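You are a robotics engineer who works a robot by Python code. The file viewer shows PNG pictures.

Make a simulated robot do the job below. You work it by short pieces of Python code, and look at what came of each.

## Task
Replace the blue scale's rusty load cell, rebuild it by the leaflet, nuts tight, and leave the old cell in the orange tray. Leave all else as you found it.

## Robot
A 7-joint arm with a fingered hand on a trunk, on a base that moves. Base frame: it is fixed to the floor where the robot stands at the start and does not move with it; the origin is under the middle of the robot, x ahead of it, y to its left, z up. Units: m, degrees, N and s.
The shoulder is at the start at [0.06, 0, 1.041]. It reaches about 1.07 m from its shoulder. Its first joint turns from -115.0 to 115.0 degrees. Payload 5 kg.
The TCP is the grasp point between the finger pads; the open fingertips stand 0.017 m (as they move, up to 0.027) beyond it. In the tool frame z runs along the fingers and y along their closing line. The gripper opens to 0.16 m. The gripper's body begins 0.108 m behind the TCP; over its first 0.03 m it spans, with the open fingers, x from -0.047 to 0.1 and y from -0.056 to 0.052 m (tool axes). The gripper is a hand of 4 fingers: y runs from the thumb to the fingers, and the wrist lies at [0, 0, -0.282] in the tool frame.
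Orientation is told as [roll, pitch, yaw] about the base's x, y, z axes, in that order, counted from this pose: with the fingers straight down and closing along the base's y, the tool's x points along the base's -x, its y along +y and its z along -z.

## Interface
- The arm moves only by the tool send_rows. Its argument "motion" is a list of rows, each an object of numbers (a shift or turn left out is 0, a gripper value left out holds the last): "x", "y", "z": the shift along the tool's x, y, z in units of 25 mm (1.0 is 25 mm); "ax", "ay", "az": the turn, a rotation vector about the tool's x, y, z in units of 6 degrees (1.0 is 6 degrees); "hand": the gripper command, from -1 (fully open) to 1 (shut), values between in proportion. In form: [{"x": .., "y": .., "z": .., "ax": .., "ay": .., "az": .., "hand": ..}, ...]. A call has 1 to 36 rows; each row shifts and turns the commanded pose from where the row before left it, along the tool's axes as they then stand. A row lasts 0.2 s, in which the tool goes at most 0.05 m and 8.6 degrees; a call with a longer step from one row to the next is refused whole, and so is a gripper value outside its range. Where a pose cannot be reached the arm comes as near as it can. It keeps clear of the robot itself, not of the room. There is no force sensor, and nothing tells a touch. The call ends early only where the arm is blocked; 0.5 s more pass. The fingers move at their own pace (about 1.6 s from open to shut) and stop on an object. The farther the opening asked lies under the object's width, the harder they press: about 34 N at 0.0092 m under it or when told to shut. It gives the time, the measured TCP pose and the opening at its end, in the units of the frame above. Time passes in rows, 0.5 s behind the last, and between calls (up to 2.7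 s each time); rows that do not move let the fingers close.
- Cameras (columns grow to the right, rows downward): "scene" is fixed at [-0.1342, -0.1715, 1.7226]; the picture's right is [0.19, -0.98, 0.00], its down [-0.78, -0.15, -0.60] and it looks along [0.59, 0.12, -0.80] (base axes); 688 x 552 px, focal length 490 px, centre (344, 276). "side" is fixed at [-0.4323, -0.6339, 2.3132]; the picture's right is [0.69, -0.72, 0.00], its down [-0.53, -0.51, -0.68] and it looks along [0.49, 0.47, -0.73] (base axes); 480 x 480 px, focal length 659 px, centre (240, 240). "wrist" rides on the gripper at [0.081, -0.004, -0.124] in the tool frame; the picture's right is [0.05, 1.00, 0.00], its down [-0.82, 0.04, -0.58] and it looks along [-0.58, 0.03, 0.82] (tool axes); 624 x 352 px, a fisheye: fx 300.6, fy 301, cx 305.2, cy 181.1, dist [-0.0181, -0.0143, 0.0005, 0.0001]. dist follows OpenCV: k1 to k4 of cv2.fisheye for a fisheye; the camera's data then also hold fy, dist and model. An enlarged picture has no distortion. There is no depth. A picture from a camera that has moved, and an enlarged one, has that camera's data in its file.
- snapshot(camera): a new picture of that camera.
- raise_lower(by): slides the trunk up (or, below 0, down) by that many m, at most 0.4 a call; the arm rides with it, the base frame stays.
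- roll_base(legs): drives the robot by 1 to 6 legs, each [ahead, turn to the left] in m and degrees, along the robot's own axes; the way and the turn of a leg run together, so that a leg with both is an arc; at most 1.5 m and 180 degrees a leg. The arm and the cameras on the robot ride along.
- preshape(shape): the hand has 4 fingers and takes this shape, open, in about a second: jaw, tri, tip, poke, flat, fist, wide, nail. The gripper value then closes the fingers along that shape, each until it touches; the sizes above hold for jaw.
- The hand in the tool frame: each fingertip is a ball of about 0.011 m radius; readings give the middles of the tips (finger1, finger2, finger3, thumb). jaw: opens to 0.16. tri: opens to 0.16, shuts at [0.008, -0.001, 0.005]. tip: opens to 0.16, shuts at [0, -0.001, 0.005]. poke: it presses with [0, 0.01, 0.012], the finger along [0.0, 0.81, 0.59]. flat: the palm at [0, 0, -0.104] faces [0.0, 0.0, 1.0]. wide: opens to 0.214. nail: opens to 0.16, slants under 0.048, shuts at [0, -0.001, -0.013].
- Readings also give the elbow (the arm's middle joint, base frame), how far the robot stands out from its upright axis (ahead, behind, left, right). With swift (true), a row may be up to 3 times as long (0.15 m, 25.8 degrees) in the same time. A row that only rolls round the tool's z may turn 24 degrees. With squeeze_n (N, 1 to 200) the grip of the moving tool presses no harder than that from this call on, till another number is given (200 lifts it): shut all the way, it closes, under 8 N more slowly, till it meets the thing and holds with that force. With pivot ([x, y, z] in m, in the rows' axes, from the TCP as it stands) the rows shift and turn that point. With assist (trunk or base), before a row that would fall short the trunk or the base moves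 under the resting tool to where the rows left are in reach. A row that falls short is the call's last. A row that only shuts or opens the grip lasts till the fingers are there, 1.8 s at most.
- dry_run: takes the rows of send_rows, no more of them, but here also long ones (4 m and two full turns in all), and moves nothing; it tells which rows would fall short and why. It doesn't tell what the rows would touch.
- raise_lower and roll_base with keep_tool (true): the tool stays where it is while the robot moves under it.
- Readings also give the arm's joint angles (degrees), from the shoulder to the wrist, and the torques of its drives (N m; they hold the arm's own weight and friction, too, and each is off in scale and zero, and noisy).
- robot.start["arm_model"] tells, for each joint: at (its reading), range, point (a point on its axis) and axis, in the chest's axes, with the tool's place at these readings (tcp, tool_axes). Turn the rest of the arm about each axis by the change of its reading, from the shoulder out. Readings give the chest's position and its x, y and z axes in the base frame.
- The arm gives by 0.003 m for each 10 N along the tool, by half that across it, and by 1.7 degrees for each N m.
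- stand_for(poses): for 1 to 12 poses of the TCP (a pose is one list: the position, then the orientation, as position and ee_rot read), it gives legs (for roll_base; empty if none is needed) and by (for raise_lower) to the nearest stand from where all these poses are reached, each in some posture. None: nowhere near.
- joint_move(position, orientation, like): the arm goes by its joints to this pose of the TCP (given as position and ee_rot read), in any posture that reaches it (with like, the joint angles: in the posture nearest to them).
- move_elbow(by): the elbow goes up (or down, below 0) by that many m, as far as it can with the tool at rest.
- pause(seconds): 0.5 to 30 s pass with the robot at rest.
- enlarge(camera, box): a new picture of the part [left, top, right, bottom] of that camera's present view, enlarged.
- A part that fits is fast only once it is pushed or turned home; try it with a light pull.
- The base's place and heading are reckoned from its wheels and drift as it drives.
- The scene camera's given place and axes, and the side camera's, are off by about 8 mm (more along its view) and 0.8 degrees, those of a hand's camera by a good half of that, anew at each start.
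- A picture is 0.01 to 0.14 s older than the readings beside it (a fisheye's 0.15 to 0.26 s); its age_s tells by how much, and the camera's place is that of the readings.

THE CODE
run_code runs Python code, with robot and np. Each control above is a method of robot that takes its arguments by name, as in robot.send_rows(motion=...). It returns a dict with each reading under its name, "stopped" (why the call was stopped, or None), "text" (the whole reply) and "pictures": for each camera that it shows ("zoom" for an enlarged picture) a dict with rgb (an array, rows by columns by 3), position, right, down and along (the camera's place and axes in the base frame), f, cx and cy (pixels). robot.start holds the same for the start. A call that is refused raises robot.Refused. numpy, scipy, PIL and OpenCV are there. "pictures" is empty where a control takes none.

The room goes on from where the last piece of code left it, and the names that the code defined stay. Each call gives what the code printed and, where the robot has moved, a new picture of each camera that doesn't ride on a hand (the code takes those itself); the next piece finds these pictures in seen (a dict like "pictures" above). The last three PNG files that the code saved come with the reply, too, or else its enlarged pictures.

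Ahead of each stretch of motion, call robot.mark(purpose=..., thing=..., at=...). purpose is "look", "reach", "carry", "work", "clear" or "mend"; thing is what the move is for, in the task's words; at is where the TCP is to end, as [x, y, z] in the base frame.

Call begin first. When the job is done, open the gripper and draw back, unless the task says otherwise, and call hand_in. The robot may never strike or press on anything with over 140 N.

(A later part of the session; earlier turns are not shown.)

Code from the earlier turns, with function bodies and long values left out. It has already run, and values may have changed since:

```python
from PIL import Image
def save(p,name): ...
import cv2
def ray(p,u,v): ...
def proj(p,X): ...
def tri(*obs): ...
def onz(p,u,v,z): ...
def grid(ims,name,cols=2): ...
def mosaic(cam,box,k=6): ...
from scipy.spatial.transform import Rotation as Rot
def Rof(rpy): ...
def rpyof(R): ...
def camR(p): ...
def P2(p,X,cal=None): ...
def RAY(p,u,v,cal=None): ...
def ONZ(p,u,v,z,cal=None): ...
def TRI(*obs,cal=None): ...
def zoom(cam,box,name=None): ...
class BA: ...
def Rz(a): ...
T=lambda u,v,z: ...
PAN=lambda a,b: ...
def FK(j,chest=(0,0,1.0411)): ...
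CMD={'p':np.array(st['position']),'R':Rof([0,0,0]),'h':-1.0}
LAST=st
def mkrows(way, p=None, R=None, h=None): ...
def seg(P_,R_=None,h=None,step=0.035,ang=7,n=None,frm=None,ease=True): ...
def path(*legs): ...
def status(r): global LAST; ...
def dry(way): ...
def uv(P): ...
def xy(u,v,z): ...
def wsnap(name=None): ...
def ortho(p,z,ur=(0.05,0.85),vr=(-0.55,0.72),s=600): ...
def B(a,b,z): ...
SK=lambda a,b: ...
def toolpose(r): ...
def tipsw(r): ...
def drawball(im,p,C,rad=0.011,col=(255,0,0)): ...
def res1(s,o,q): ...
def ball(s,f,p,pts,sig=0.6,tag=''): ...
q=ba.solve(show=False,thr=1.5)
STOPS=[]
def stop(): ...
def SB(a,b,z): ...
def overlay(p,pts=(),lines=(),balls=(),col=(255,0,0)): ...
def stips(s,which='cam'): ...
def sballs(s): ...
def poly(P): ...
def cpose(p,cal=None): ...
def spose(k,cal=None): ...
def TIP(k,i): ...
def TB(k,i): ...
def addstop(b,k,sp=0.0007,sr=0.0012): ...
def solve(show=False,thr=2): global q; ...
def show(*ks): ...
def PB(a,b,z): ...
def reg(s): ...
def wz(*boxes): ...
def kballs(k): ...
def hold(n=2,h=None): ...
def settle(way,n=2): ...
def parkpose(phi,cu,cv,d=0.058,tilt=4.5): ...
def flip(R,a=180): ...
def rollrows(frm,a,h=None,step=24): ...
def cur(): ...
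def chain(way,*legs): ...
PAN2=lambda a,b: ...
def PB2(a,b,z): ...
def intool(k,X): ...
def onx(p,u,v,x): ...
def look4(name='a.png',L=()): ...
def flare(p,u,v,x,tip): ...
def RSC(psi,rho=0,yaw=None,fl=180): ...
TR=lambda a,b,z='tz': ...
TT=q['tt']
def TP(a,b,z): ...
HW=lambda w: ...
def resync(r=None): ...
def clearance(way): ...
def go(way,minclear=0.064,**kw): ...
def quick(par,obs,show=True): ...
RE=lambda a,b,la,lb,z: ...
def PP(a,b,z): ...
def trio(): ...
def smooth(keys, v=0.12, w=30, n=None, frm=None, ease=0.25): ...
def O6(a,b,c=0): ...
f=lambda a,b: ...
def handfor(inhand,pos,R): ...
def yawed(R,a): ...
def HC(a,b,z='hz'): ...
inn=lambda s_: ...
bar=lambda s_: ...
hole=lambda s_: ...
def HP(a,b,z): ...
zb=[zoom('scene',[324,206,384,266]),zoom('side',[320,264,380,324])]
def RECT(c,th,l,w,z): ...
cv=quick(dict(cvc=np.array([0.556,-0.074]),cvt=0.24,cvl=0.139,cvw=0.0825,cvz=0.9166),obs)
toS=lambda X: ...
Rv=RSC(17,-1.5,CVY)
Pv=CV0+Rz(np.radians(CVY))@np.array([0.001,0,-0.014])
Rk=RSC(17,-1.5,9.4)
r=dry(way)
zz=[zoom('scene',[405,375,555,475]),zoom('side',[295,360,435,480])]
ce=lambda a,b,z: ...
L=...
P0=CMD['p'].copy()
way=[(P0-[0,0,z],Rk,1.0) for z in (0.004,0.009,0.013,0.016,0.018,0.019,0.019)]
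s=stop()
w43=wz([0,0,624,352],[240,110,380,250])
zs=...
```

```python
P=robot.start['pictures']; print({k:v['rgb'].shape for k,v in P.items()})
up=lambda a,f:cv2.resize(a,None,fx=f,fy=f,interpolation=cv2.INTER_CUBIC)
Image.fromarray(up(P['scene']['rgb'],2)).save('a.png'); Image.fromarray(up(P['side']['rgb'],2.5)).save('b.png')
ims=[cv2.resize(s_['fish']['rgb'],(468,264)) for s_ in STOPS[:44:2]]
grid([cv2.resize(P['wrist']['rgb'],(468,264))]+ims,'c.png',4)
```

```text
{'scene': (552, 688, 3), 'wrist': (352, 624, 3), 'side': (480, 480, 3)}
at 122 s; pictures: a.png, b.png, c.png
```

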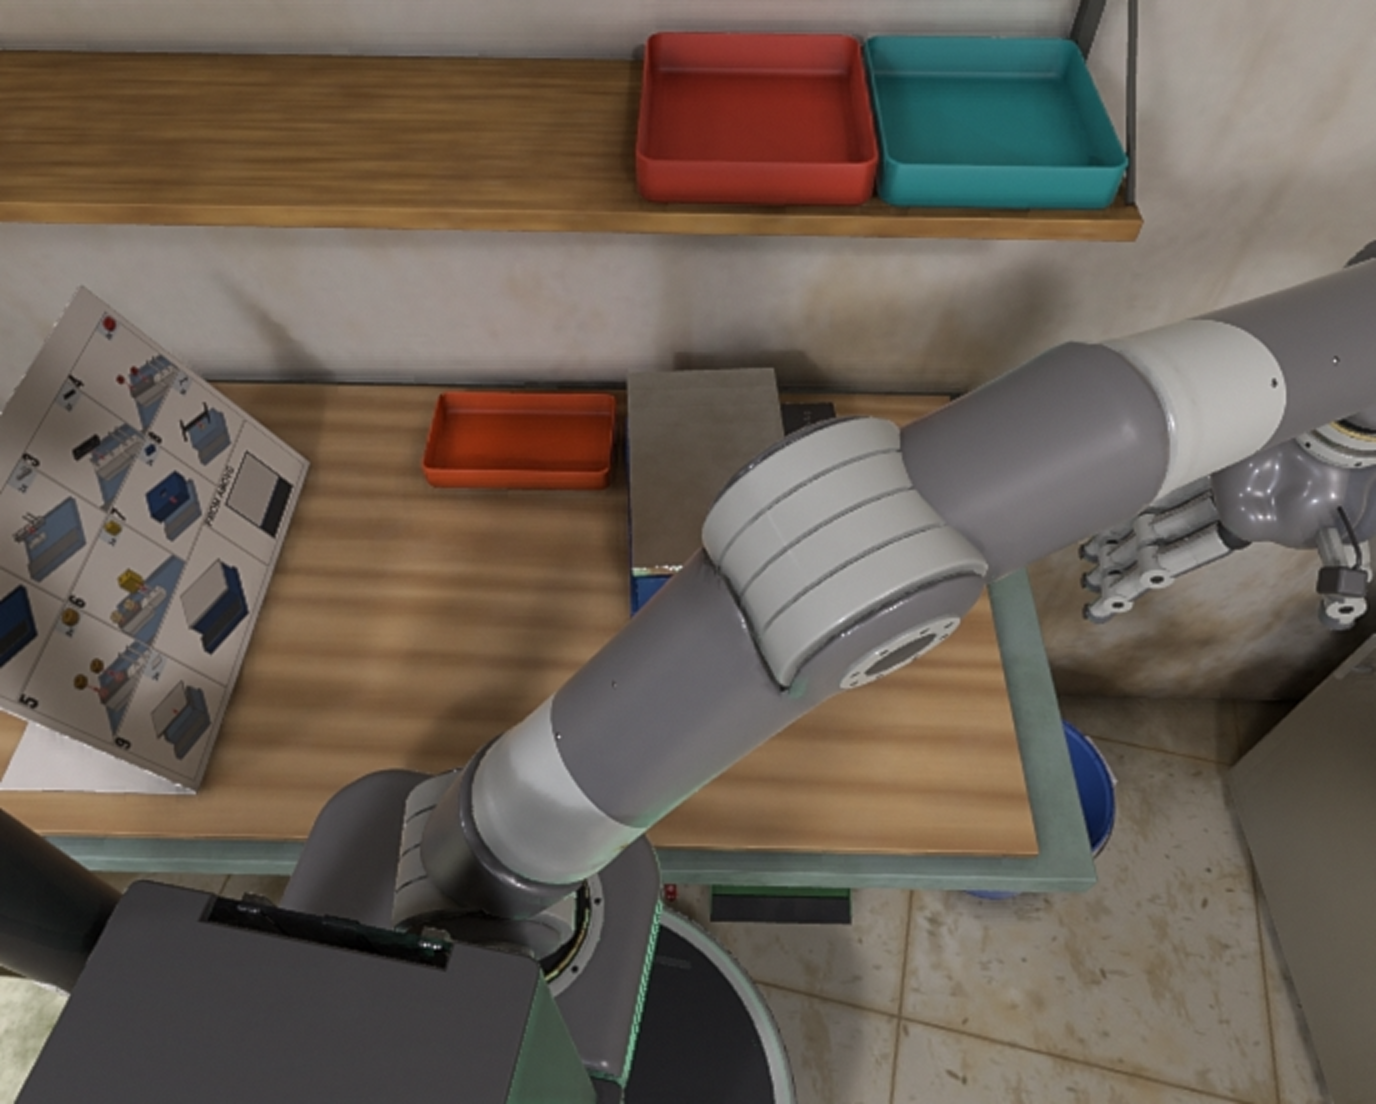

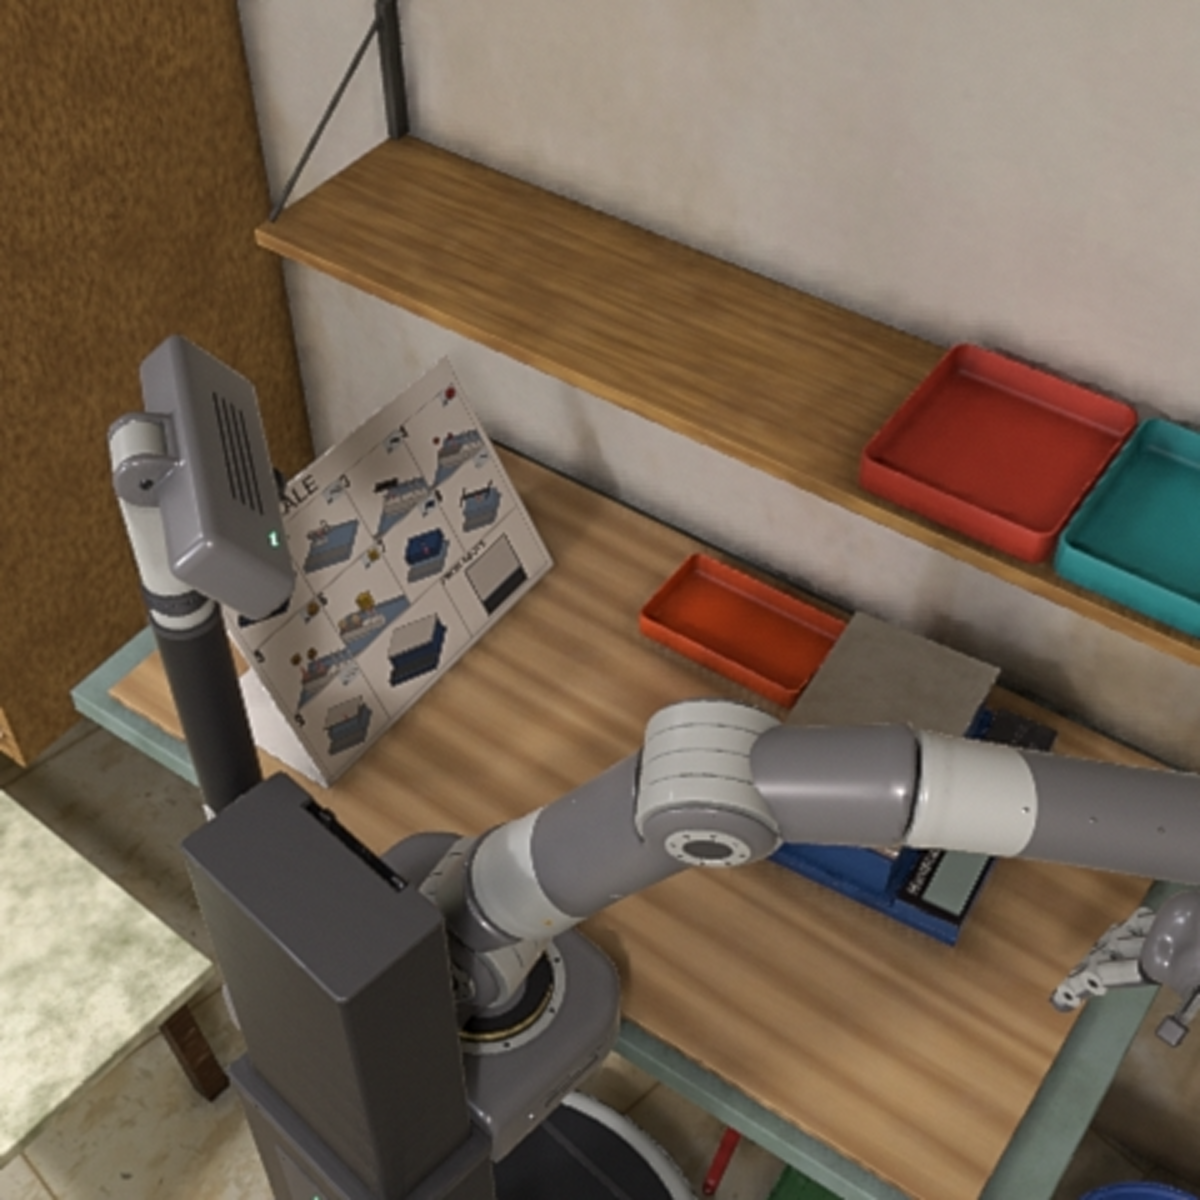

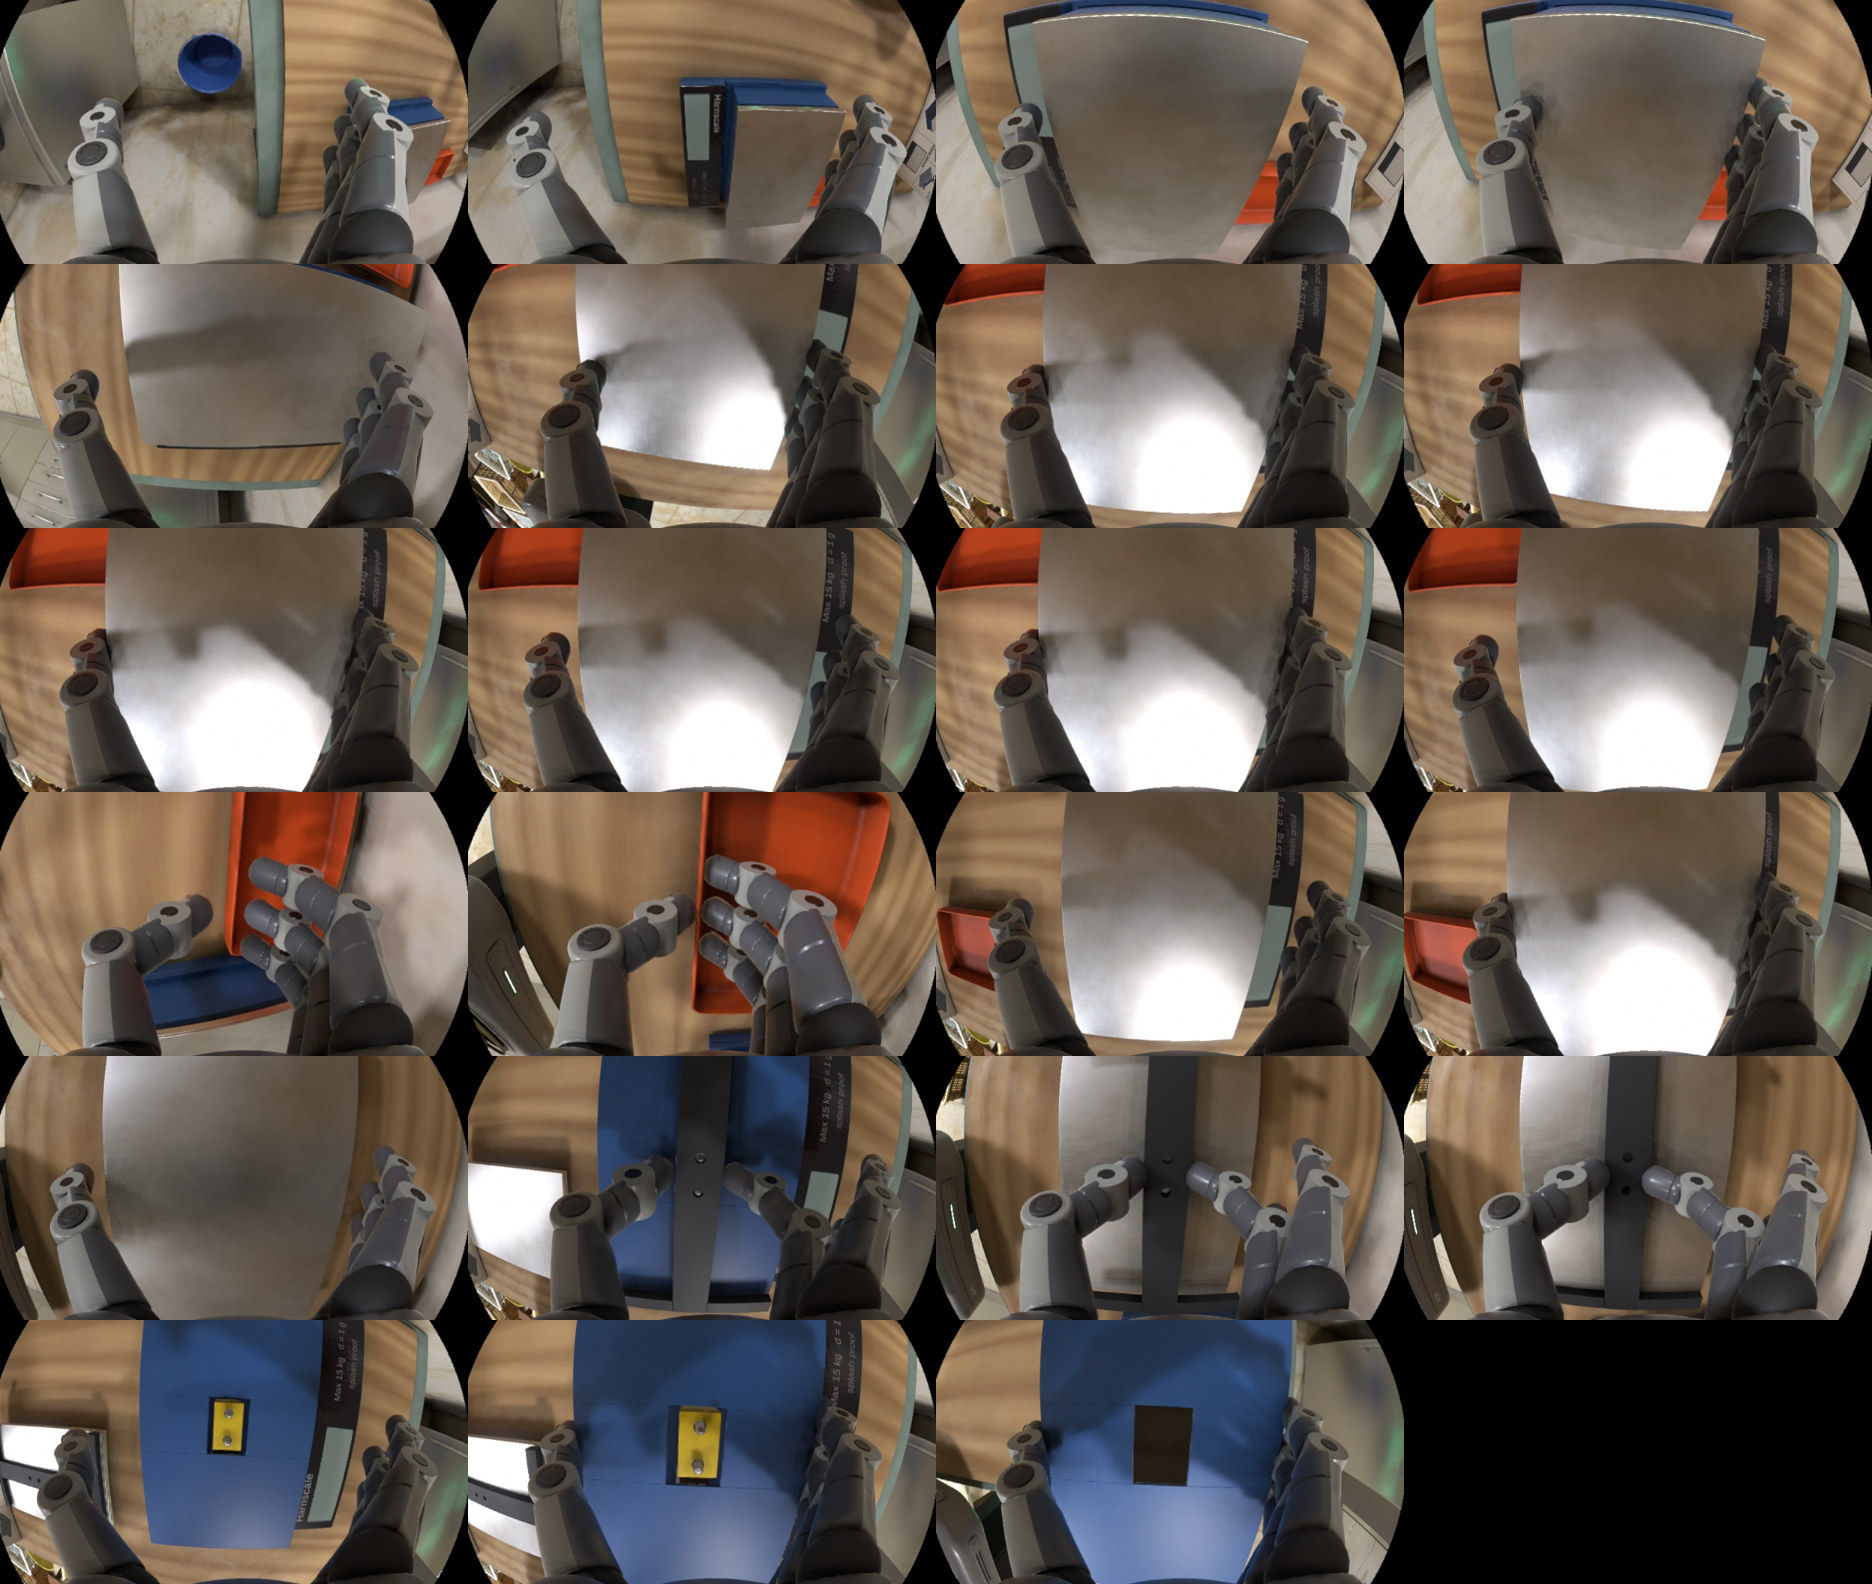

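```python
print('floor things',TRI((zs[0],82,316),(zs[2],227,1024-552))[0])
Rb=RSC(17,0,13.8)
BK0=SB(0.0008,0.0006,0.9225)
Pb=np.r_[BK0[:2]-Rb[:2,2]*0.0058,0.9175]+Rb[:,1]*0.001
hov=Pb+Rz(q['bth'])@np.array([-0.012,0,0.05])
P0=CMD['p'].copy()
way=smooth([(P0+[0.003,0,0.04],Rk,None),(xy(0.33,-0.31,0.968),RSC(17,-1,11),None),(hov,Rb,-0.6)],v=0.22,w=40)
print(len(way),clearance(way))
robot.mark(purpose='reach',thing='yellow block',at=Pb.tolist())
go(way)
r=robot.preshape(shape='tip'); CMD['h']=-1; status(r)
s=stop();k=reg(s); w44=wz([0,0,624,352],[250,60,370,180],[240,150,380,290])
z44=[zoom('scene',[330,240,390,315]),zoom('side',[305,290,365,350])]
grid([p['rgb'] for p in w44+z44],'a.png',3)
```

```text
floor things [ 0.35884068 -0.06595711  0.06511222]
13 0.08461344895461198
Traceback (most recent call last):
  File "code93", line 11, in <module>
    go(way)
    ~~^^^^^
  File "code60", line 16, in go
    return _go(way,**kw)
  File "code13", line 49, in go
    r=robot.send_rows(motion=rows,**kw)
Refused: row 5 steps farther than a row can; nothing moved
at 122 s; pictures: scene, side
```

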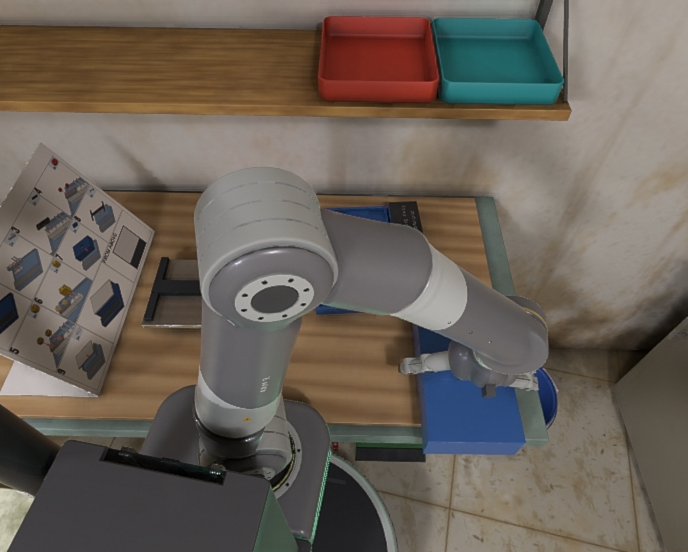

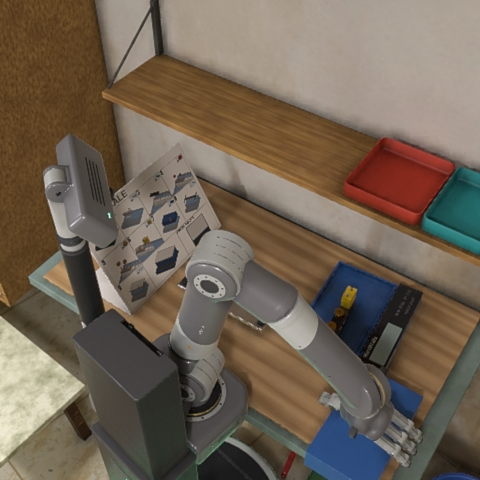

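```python
_smooth=smooth
def smooth(keys,v=0.12,w=30,n=None,frm=None,ease=0.25):
    way=_smooth(keys,v,w,n,frm,ease)
    while True:
        W=[frm or cur()]+way
        if max(np.linalg.norm(b[0]-a[0]) for a,b in zip(W,W[1:]))<0.048 and max(np.degrees(Rot.from_matrix(a[1].T@b[1]).magnitude()) for a,b in zip(W,W[1:]))<8.3: return way
        way=_smooth(keys,v,w,len(way)+1,frm,ease)
way=smooth([(P0+[0.003,0,0.04],Rk,None),(xy(0.33,-0.31,0.968),RSC(17,-1,11),None),(hov,Rb,-0.6)],v=0.2,w=40)
print(len(way),clearance(way))
go(way)
r=robot.preshape(shape='tip'); CMD['h']=-1; status(r)
s=stop();k=reg(s); w44=wz([0,0,624,352],[250,60,370,180],[240,150,380,290])
z44=[zoom('scene',[330,240,390,315]),zoom('side',[305,290,365,350])]
grid([p['rgb'] for p in w44],'a.png',3); grid([p['rgb'] for p in z44],'b.png')
```

```text
14 0.08461344895461209
t 125.1 pos [0.5419, -0.077, 0.9663] rot [0.1, 16.9, -166.1] err mm [-1.2  0.1 -1.2] deg [-0.1  0.1  0.1] w 0.1692 stopped None
   j [46.2, 4.7, 33.9, 120.2, -5.1, 47.6, 46.1] tq [0.11, -10.46, 1.31, -10.95, 0.03, -0.4, -0.4] elbow [0.1212, -0.0329, 1.4252] chest 1.0395
t 126.0 pos [0.5418, -0.0774, 0.9664] rot [0.1, 17.0, -166.1] err mm [-1.3 -0.3 -1.1] deg [-0.1 -0.   0.1] w 0.16 stopped None
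   j [46.3, 4.6, 33.9, 120.3, -5.0, 47.5, 46.0] tq [-0.42, -10.16, 1.49, -11.38, -0.04, -0.35, -0.32] elbow [0.1212, -0.0329, 1.4252] chest 1.0395
stop 44 read-cmd [-1.3 -0.3 -1.1] [-0.09 -0.02  0.07] cam-cmd [-0.7 -0.4 -1.5] [-0.2   0.07  0.18] tips [[0.0302, 0.1216, -0.0128], [0.0001, 0.0907, 0.0064], [-0.0296, 0.1235, -0.0117], [0.0002, -0.093, 0.0047]]
at 126 s; pictures: scene, side, a.png, b.png
```

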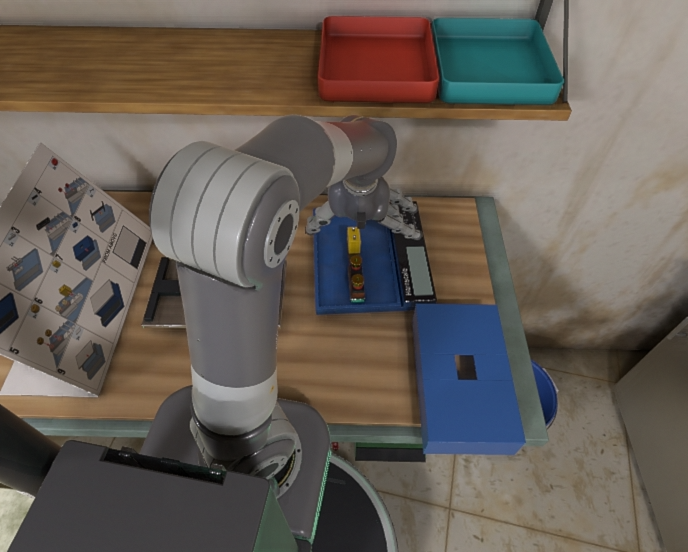

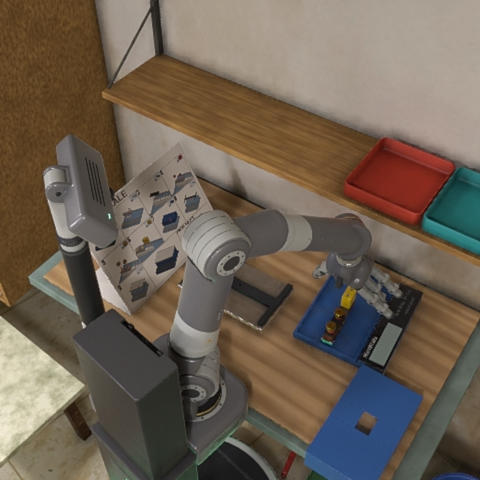

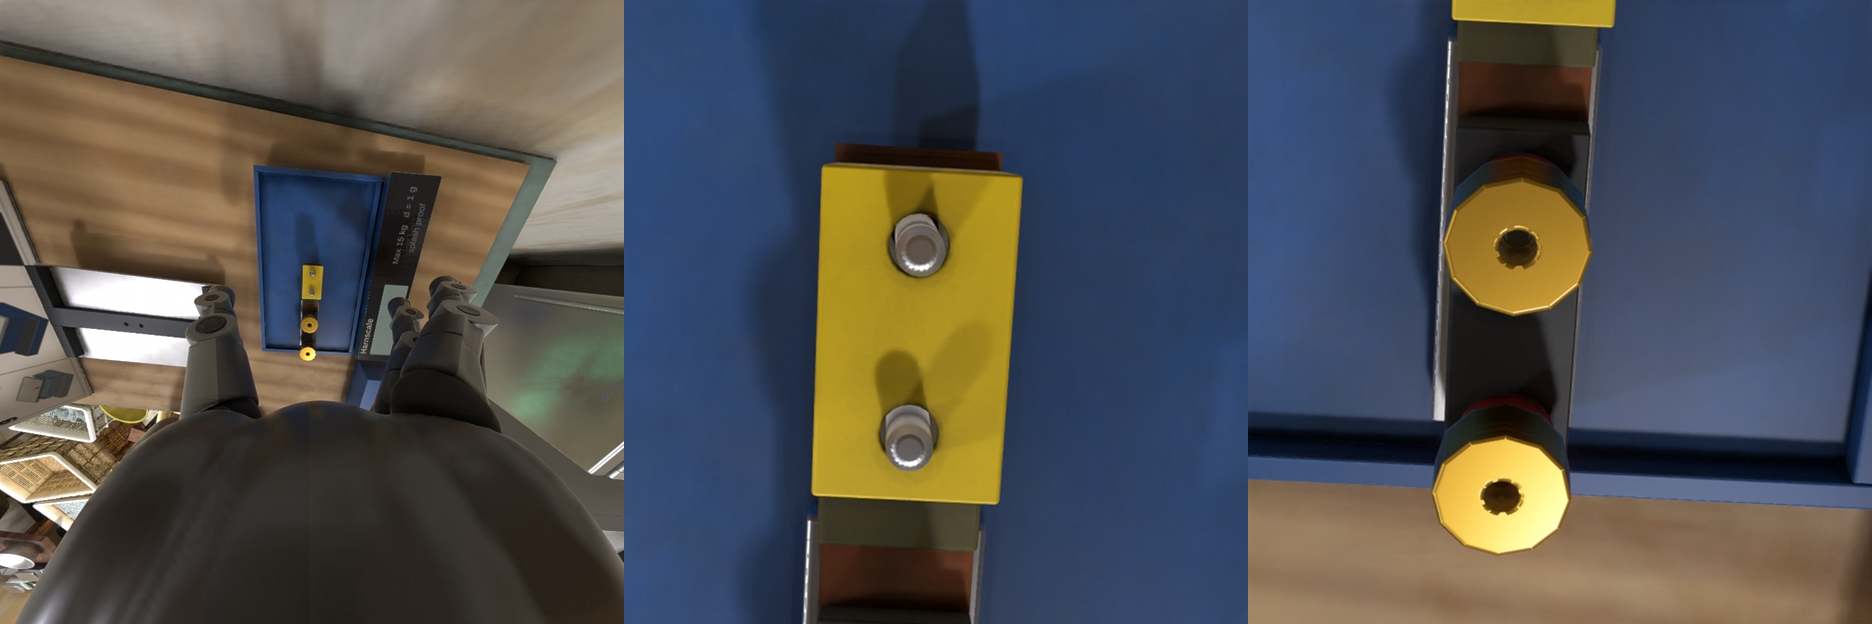

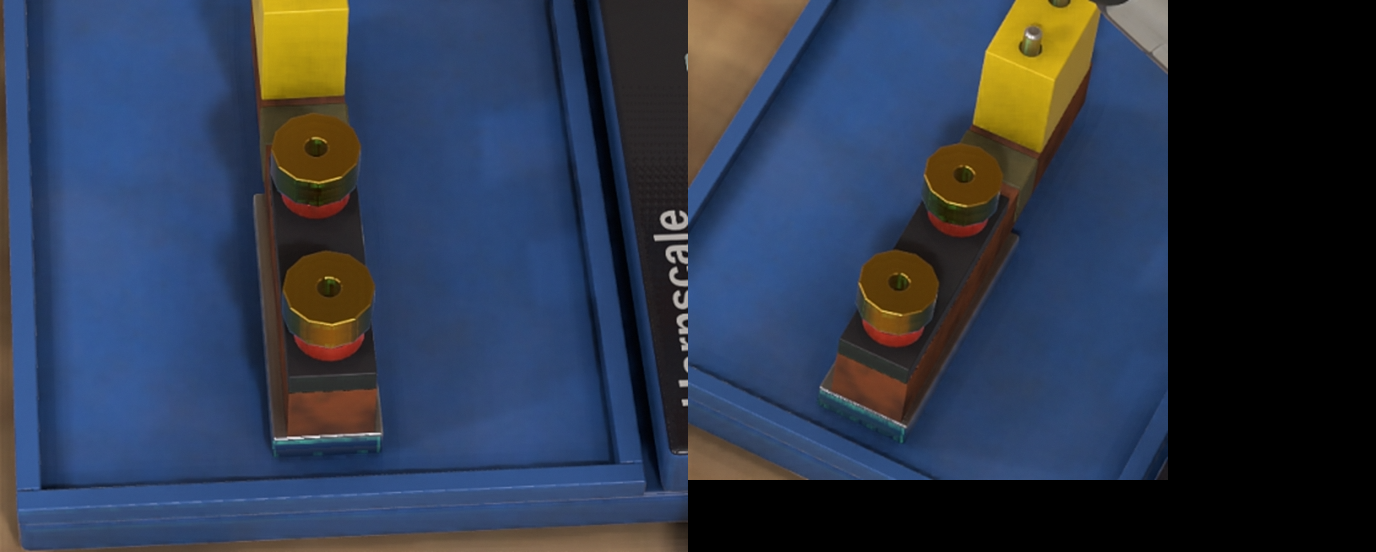

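```python
W=w44[2];S_,D_=z44
for nm,o in (('nut2',[(W,269,246),(S_,316,147),(D_,275,174)]),('nut1',[(W,254,496),(S_,329,287),(D_,211,282)]),
  ('pin far',[(w44[1],295,248),(zb[0],341,197),(zb[1],254,191)]),('pin near',[(w44[1],286,449),(zb[0],349,273),(zb[1],224,239)]),
  ('blk fl',[(w44[1],197,166),(zb[0],285,197),(zb[1],228,175)]),('blk fr',[(w44[1],398,177),(zb[0],389,192),(zb[1],296,204)]),
  ('blk nr',[(w44[1],376,504),(zb[0],403,324),(zb[1],247,289)]),('blk nl',[(w44[1],188,495),(zb[0],299,329),(zb[1],175,259)]),
  ('plate nl',[(S_,288,377),(D_,151,339)]),('plate nr',[(S_,375,372),(D_,222,369)]),('plate bnr',[(S_,376,388),(D_,220,383)]),
  ('plate fr',[(W,341,135),(D_,1008-688,196)]),('ped nl',[(S_,273,438),(D_,131,389)]),('ped nr',[(S_,382,434),(D_,217,429)]),('ped fl',[(W,1450-1248,38),(S_,255,194)]),('ped fr',[(W,1602-1248,47),(D_,1018-688,234)])):
    X,res=TRI(*o); print(nm,toS(X),res)
def onA(p,u_,v_,a):
    o,d=RAY(p,u_,v_); ax=Rz(q['bth'])[:,0]; t=(a-(o-SB(0,0,0))@ax)/(d@ax); return toS(o+t*d)
for a in (-0.127,-0.130):
  print(a,[onA(S_,*px,a) for px in ((332,374.5),(332,389.5),(332,432))],[onA(D_,*px,a) for px in ((186,354),(185,367),(179,404))])
print('nut1 side',[onA(S_,*px,-0.1125-0.0125) for px in ((329,323),(329,346))],'spacer',onA(S_,329,360,-0.1125-0.010))
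print('blk bottom',onA(S_,304,98,-0.021))
```

```text
nut2 [-6.06e-02  3.00e-04  9.10e-01] [array([4.7, 0.5]), array([-2.5,  0.5]), array([-0.1, -0.4])]
nut1 [-1.109e-01  3.000e-04  9.102e-01] [array([3.8, 0.2]), array([-1.8,  0.4]), array([-0.5, -0.5])]
pin far [1.480e-02 7.000e-04 9.292e-01] [array([7.6, 0.7]), array([-3.1,  1.2]), array([-0.2, -0.9])]
pin near [-9.8e-03  5.0e-04  9.3e-01] [array([4.6, 0.9]), array([-2.9,  0.8]), array([ 0.5, -0.4])]
blk fl [0.0234 0.0132 0.9207] [array([8.7, 0.6]), array([-2.6,  0.6]), array([-1.1, -1. ])]
blk fr [ 0.0238 -0.0118  0.9203] [array([7.3, 0.1]), array([-2.7,  1.3]), array([-0.5, -0.9])]
blk nr [-0.0181 -0.0122  0.9207] [array([ 4.3, -0.3]), array([-1. ,  0.7]), array([-0.8, -0.6])]
blk nl [-0.0186  0.013   0.921 ] [array([4.7, 1.6]), array([-4. ,  0.8]), array([ 1.2, -0.4])]
plate nl [-0.1265  0.0119  0.8892] [array([0.1, 0.8]), array([ 0.3, -0.6])]
plate nr [-0.125  -0.0128  0.8881] [array([-0., -0.]), array([-0.,  0.])]
plate bnr [-0.1261 -0.0133  0.8817] [array([-0. , -0.2]), array([-0.1,  0.2])]
plate fr [-0.0462 -0.0116  0.8892] [array([ 1.9, -0.4]), array([-1. , -0.2])]
ped nl [-0.1272  0.0157  0.8594] [array([0.1, 1.8]), array([ 0.6, -1.5])]
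ped nr [-0.1282 -0.0157  0.8605] [array([0.1, 1.3]), array([ 0.5, -1.1])]
ped fl [-0.037   0.0159  0.859 ] [array([4. , 0.6]), array([-2.8, -0.1])]
ped fr [-0.0368 -0.015   0.8589] [array([ 1.2, -0.3]), array([-0.7, -0.1])]
-0.127 [array([-1.270e-01, -4.000e-04,  8.907e-01]), array([-1.270e-01, -6.000e-04,  8.832e-01]), array([-0.127 , -0.0013,  0.8617])] [array([-1.270e-01, -7.000e-04,  8.902e-01]), array([-0.127 , -0.0011,  0.8831]), array([-0.127 , -0.0011,  0.862 ])]
-0.13 [array([-0.13 , -0.   ,  0.895]), array([-1.300e-01, -3.000e-04,  8.876e-01]), array([-0.13  , -0.0009,  0.8662])] [array([-0.13  , -0.0016,  0.8946]), array([-0.13  , -0.002 ,  0.8876]), array([-0.13  , -0.0021,  0.8665])]
nut1 side [array([-1.250e-01,  9.000e-04,  9.128e-01]), array([-1.250e-01,  6.000e-04,  9.018e-01])] spacer [-1.225e-01  1.000e-04  8.914e-01]
blk bottom [-2.100e-02 -4.000e-04  8.842e-01]
at 126 s; pictures: none, as the robot has not moved
```

```python
cs=[ONZ(w44[1],*px,0.9207) for px in ((197,166),(398,177),(376,504),(188,495))]
BK0=np.mean(cs,0); print(toS(BK0),np.degrees(np.arctan2(*((cs[0]+cs[1]-cs[2]-cs[3])[1::-1]))),np.linalg.norm(cs[0]-cs[1]),np.linalg.norm(cs[1]-cs[2]))
dp=spose('s44')[0]-CMD['p']; print(dp)
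BK0=BK0-np.r_[dp[:2]*0.5,0]
Pb=np.r_[BK0[:2]-Rb[:2,2]*0.0058,0.9165]+Rb[:,1]*0.001
way=smooth([(Pb+[0,0,0.025],Rb,HW(0.075)),(Pb,Rb,HW(0.04))],v=0.06)
print(len(way),clearance(way))
go(way+[(Pb,Rb,HW(0.04))]+[(Pb,Rb,1.0)]*3,squeeze_n=12)
s=stop();k=reg(s); w45=wz([0,0,624,352],[230,100,390,260])
grid([overlay(w45[0],balls=kballs(k)),overlay(w45[1],balls=kballs(k))],'a.png')
```

```text
[0.0026 0.0014 0.9207] 14.890013805527405 0.025143610279967584 0.04192069942666183
[-0.00099423 -0.00036457 -0.00128201]
7 0.07245120433566296
t 131.5 pos [0.5559, -0.073, 0.9166] rot [0.1, 17.0, -166.1] err mm [-0.9 -0.1  0.1] deg [-0.1 -0.   0.1] w 0.0212 stopped None
   j [42.7, 11.2, 32.8, 121.6, -8.2, 38.9, 53.5] tq [-0.59, -12.52, 2.35, -10.62, -0.1, -0.41, -0.32] elbow [0.1553, -0.0602, 1.4131] chest 1.0395
stop 45 read-cmd [-0.9 -0.1  0.1] [-0.09 -0.02  0.07] cam-cmd [-1.6 -0.8 -0.3] [-0.23  0.02  0.2 ] tips [[0.03, 0.1071, -0.0017], [0.0001, 0.0199, 0.0065], [-0.0303, 0.1029, 0.0014], [0.0007, -0.0228, 0.0038]]
at 132 s; pictures: scene, side, a.png
```

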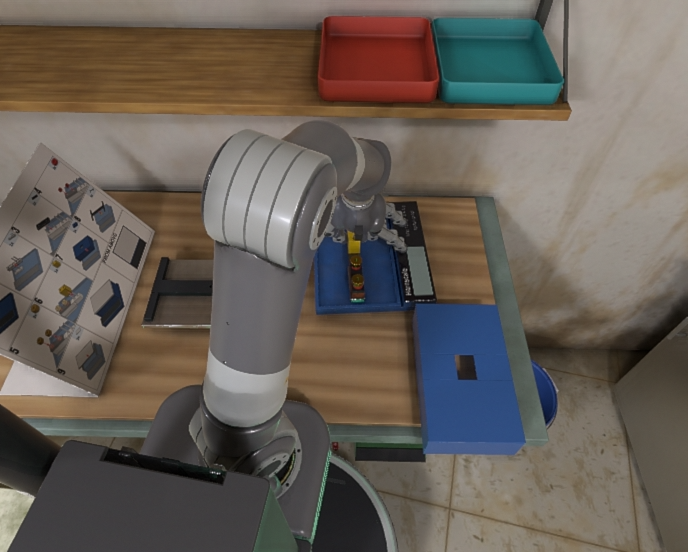

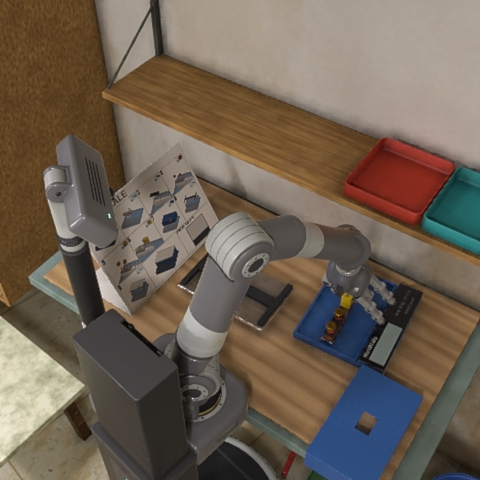

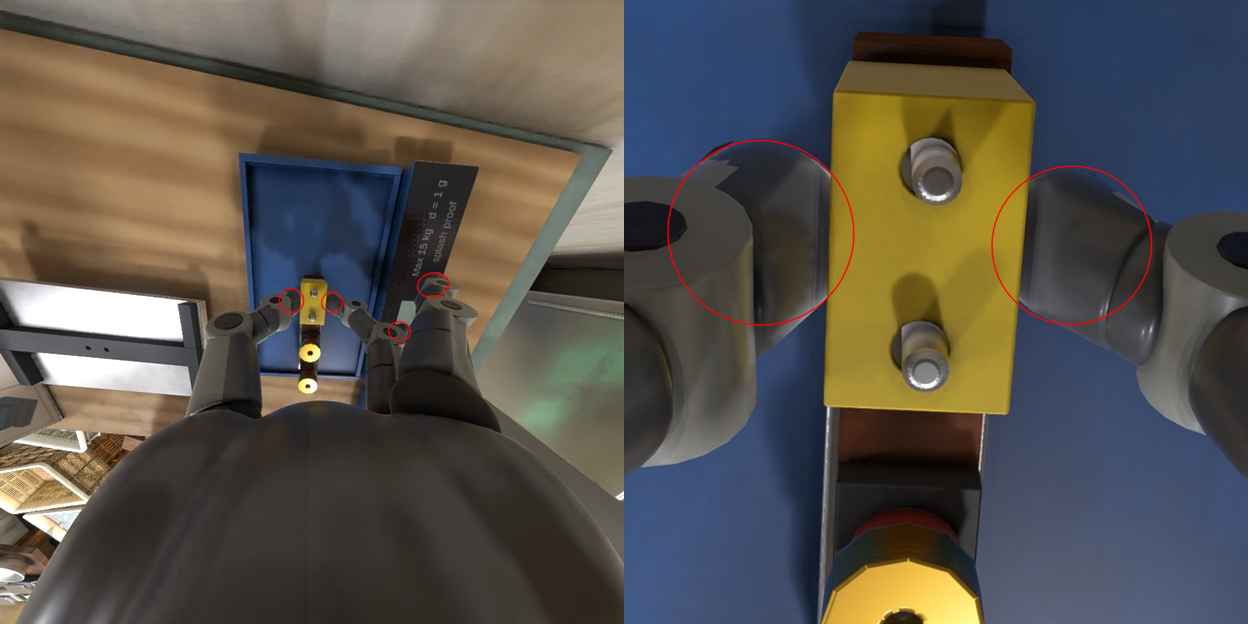

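```python
BLK_GRASP=dict(P=Pb.copy(),R=Rb.copy(),k='s45')
Pb2=Pb+Rb[:,1]*0.0007
Pbk=xy(0.455,-0.425,0.9165-(0.882-0.8334))
up_=smooth([(Pb2+[0,0,0.004],Rb,1.0),(Pb2+[0,0,0.064],Rb,1.0)],v=0.06)
robot.mark(purpose='carry',thing='yellow block',at=Pbk.tolist())
go(up_)
s=stop();k=reg(s); w46=wz([0,0,624,352],[230,100,390,260])
grid([w46[0]['rgb'],w46[1]['rgb']],'a.png')
```

```text
t 133.6 pos [0.556, -0.0727, 0.9801] rot [0.1, 17.0, -166.1] err mm [-1.   0.8 -0.4] deg [-0.1 -0.   0.1] w 0.0208 stopped None
   j [43.8, 5.5, 32.8, 117.1, -7.2, 50.1, 47.7] tq [-0.52, -10.7, 1.57, -11.84, -0.04, -0.33, -0.39] elbow [0.1256, -0.0323, 1.4215] chest 1.0395
stop 46 read-cmd [-1.   0.8 -0.4] [-0.09 -0.02  0.07] cam-cmd [-0.1  1.1 -0.4] [-0.17  0.03  0.06] tips [[0.03, 0.099, 0.0029], [0.0001, 0.0199, 0.0065], [-0.0297, 0.094, 0.0046], [0.0007, -0.0228, 0.0038]]
at 134 s; pictures: scene, side, a.png
```

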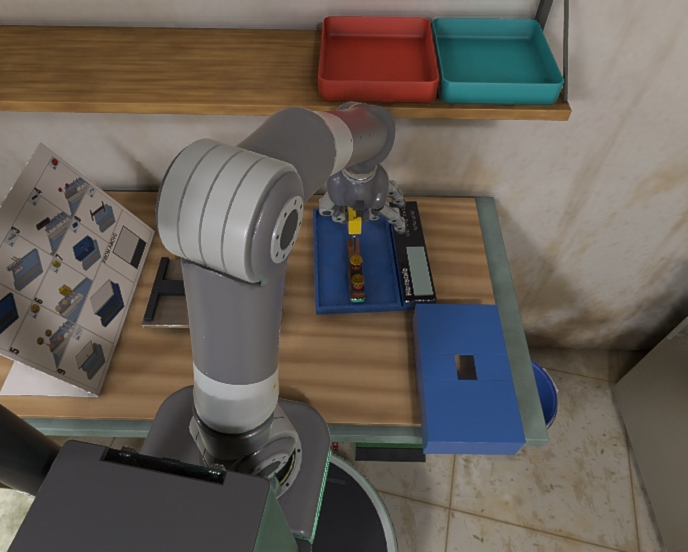

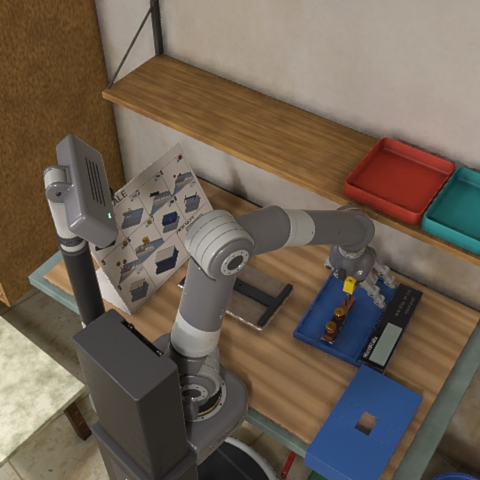

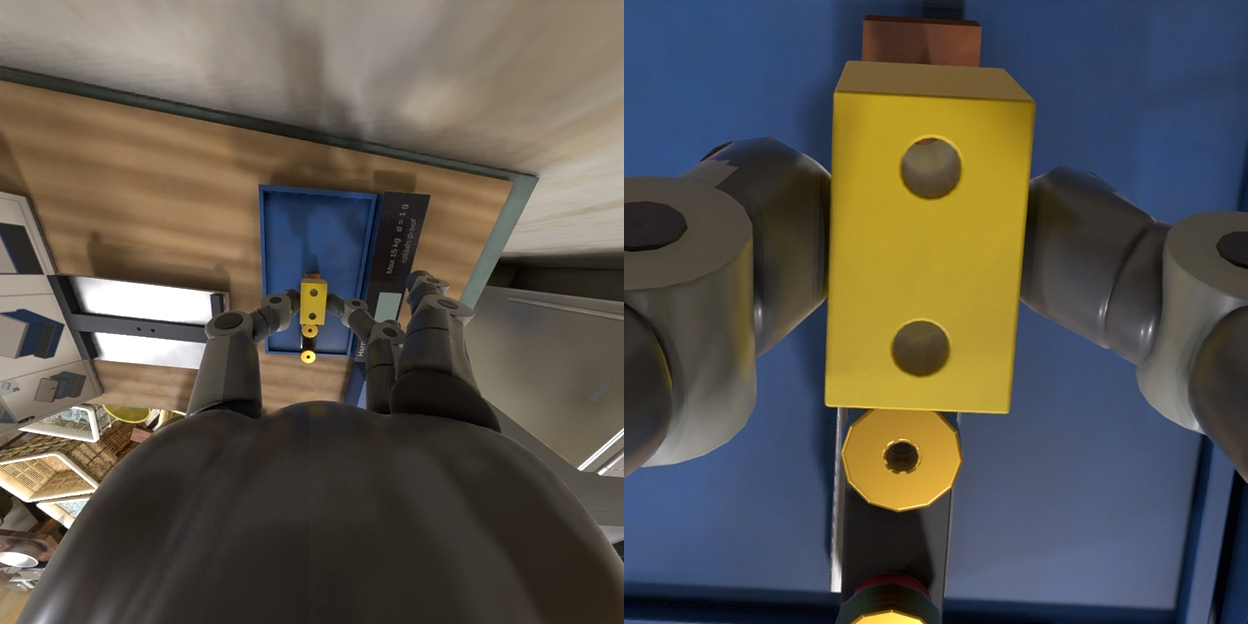

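```python
Rbk=RSC(17,0,11)
Pbk=xy(0.457,-0.423,0.868)
way=smooth([(xy(0.51,-0.27,0.972),Rb,1.0),(Pbk+[0.003,0.006,0.06],Rbk,1.0),(Pbk+[0,0,0.008],Rbk,1.0)],v=0.16)+[(Pbk+[0,0,z],Rbk,1.0) for z in (0.004,0.001,0,0)]
print(len(way),clearance(way))
go(way)
s=stop();k=reg(s); w47=wz([0,0,624,352],[230,100,390,260]); z47=[zoom('scene',[420,235,510,315]),zoom('side',[385,320,465,400])]
grid([p['rgb'] for p in w47+z47],'a.png')
```

```text
18 0.0708553546799987
t 137.4 pos [0.5182, -0.3429, 0.8679] rot [0.1, 16.9, -168.9] err mm [-1.8 -0.3 -0.1] deg [-0.1  0.1  0.1] w 0.0209 stopped None
   j [63.5, 27.4, 24.5, 106.7, -7.4, 43.9, 22.1] tq [0.19, -19.63, 3.96, -9.97, 0.18, -0.28, -0.41] elbow [0.1709, -0.1798, 1.3669] chest 1.0398
stop 47 read-cmd [-1.8 -0.3 -0.1] [-0.11  0.08  0.07] cam-cmd [-1.6 -0.4  1.5] [-0.24  0.05  0.23] tips [[0.03, 0.099, 0.0029], [0.0001, 0.0199, 0.0065], [-0.0297, 0.094, 0.0046], [0.0007, -0.0228, 0.0038]]
at 137 s; pictures: scene, side, a.png
```

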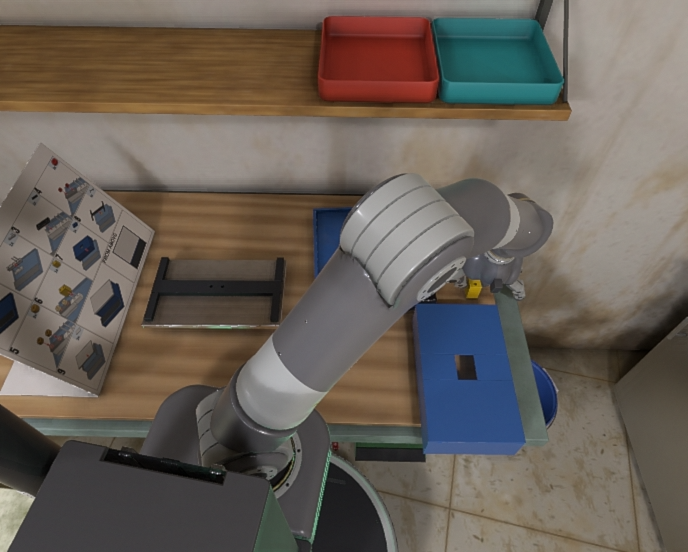

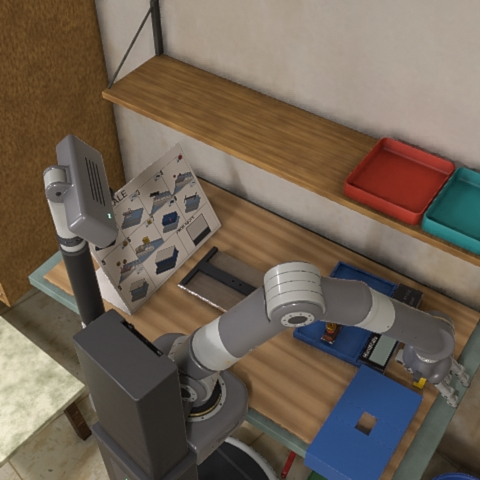

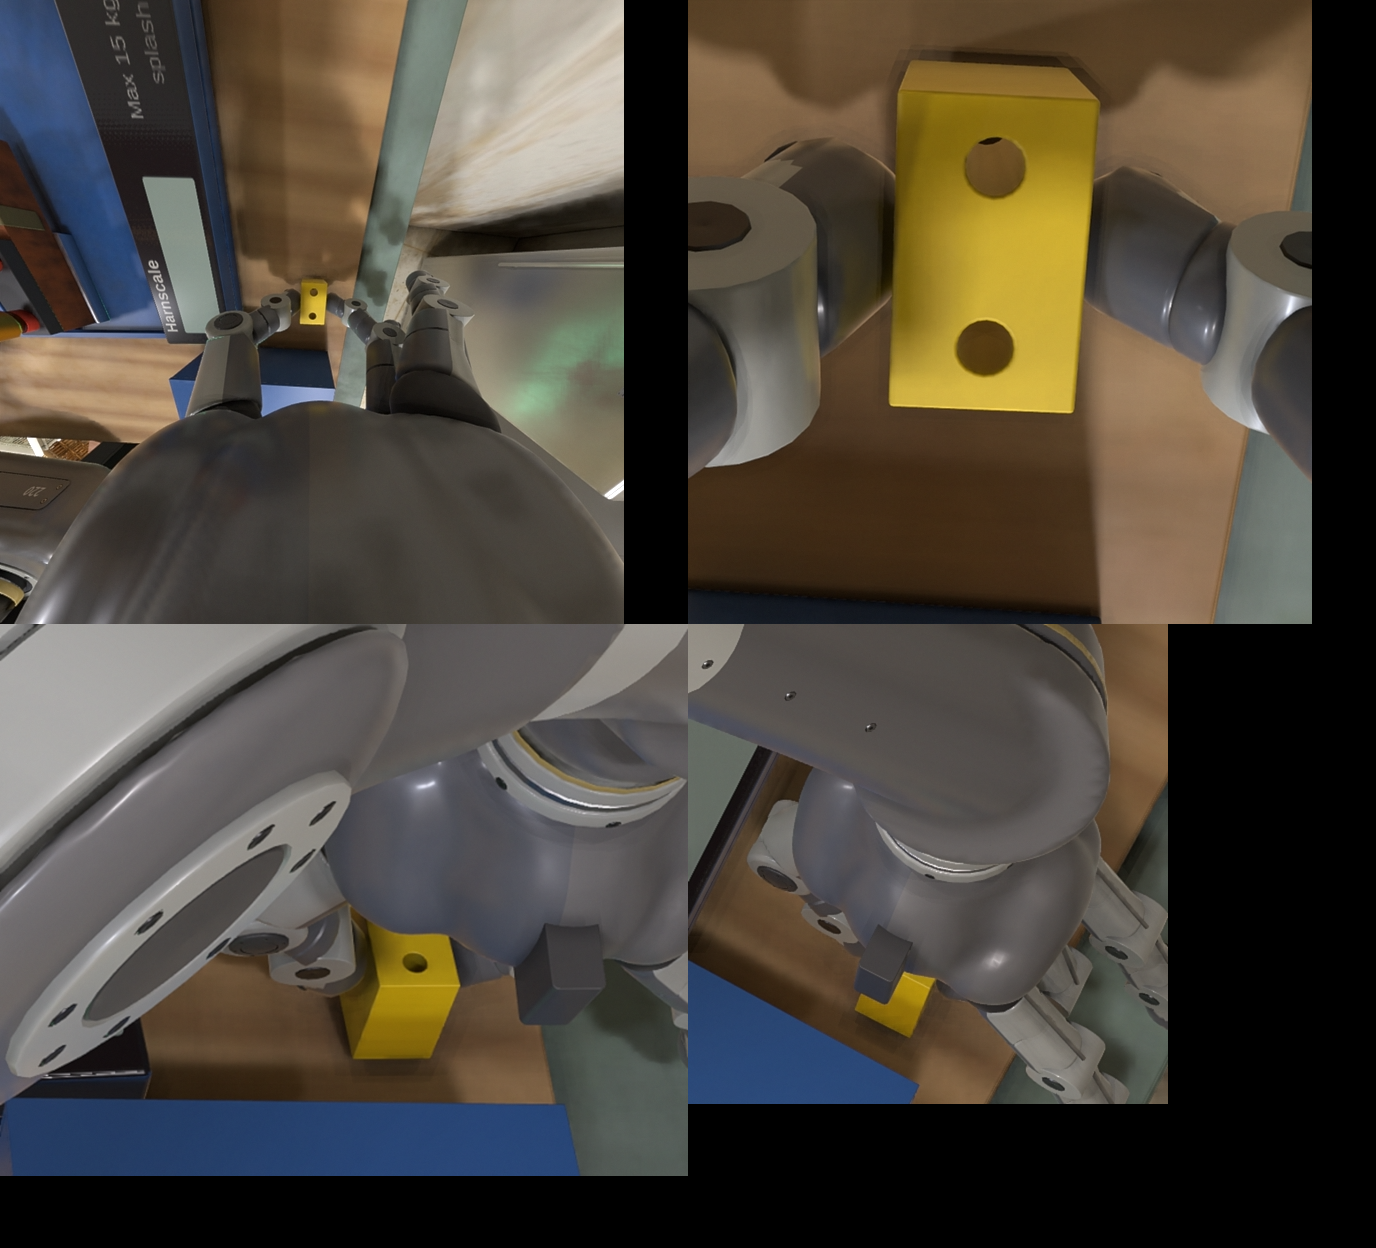

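```python
BLK_PARK=dict(P=CMD['p'].copy(),R=CMD['R'].copy())
BTH=np.degrees(q['bth'])
def RN(phi,tilt=0.0): return Rz(TT)@Rot.from_euler('y',-tilt,degrees=True).as_matrix()@Rz(-TT)@RSC(0,0,BTH+phi+90)
N2=SB(-0.0606,0.0006,0.910); N1=SB(-0.1109,0.0006,0.910)
def atnut(N,zb,R): return np.r_[N[:2],zb]-R[:,2]*0.005
print(np.round(RN(-90,2.2),3)); print('knuckles',onx('s46',w46[1],611,250,0.011) if False else '')
R2=RN(-145,2.2); Pn=atnut(N2,0.9055,R2)
robot.mark(purpose='clear',thing='yellow block',at=(CMD['p']+[0,0,0.05]).tolist())
go([(CMD['p'].copy(),CMD['R'].copy(),HW(0.048))],quiet=True)
print(LAST['fingertips'])
P0=CMD['p'].copy()
hov=Pn+[0,0,0.04]+xy(-0.012,0,0)
way=smooth([(P0+[0,0,0.04],Rbk,None),(xy(0.455,-0.33,0.955),RN(-108,10),None),(hov,RN(-145,3),HW(0.04))],v=0.18,w=40)
print(len(way),clearance(way)); r=dry(way)
robot.mark(purpose='reach',thing='far nut',at=Pn.tolist())
go(settle(way,1))
s=stop();k=reg(s); w48=wz([0,0,624,352],[230,60,390,220])
grid([overlay(w48[0],pts=[N1,N2],balls=kballs(k)),overlay(w48[1],pts=[N1,N2],balls=kballs(k))],'a.png')
```

```text
[[ 0.97   0.24   0.038]
 [ 0.24  -0.971  0.006]
 [ 0.038  0.003 -0.999]]
knuckles 
[[0.0301, 0.1233, -0.0148], [-0.0002, 0.0343, 0.0066], [-0.0307, 0.1244, -0.0152], [-0.0002, -0.0359, 0.0041]]
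12 0.07699062530401451
every row is in reach
fingertips at the last pose, as now bent (base frame): [[0.424, -0.203, 0.962], [0.461, -0.116, 0.942], [0.379, -0.163, 0.959], [0.507, -0.062, 0.948]]
t 142.1 pos [0.4837, -0.089, 0.9516] rot [-2.1, 1.9, 139.0] err mm [-0.8  0.6  1.1] deg [-0.2  0.1  0.1] w 0.0404 stopped None
   j [34.2, 5.4, 22.7, 119.5, -18.1, 61.8, 103.4] tq [0.37, -11.51, 1.12, -10.64, -0.14, -0.04, -0.39] elbow [0.1302, -0.029, 1.4234] chest 1.0398
stop 48 read-cmd [-0.8  0.6  1.1] [-0.16  0.15  0.12] cam-cmd [-1.9 -0.5  0.3] [-0.17  0.13  0.27] tips [[0.0307, 0.1246, -0.0154], [-0.0005, 0.0315, 0.0061], [-0.0297, 0.1246, -0.0146], [-0.0006, -0.0324, 0.004]]
at 142 s; pictures: scene, side, a.png
```

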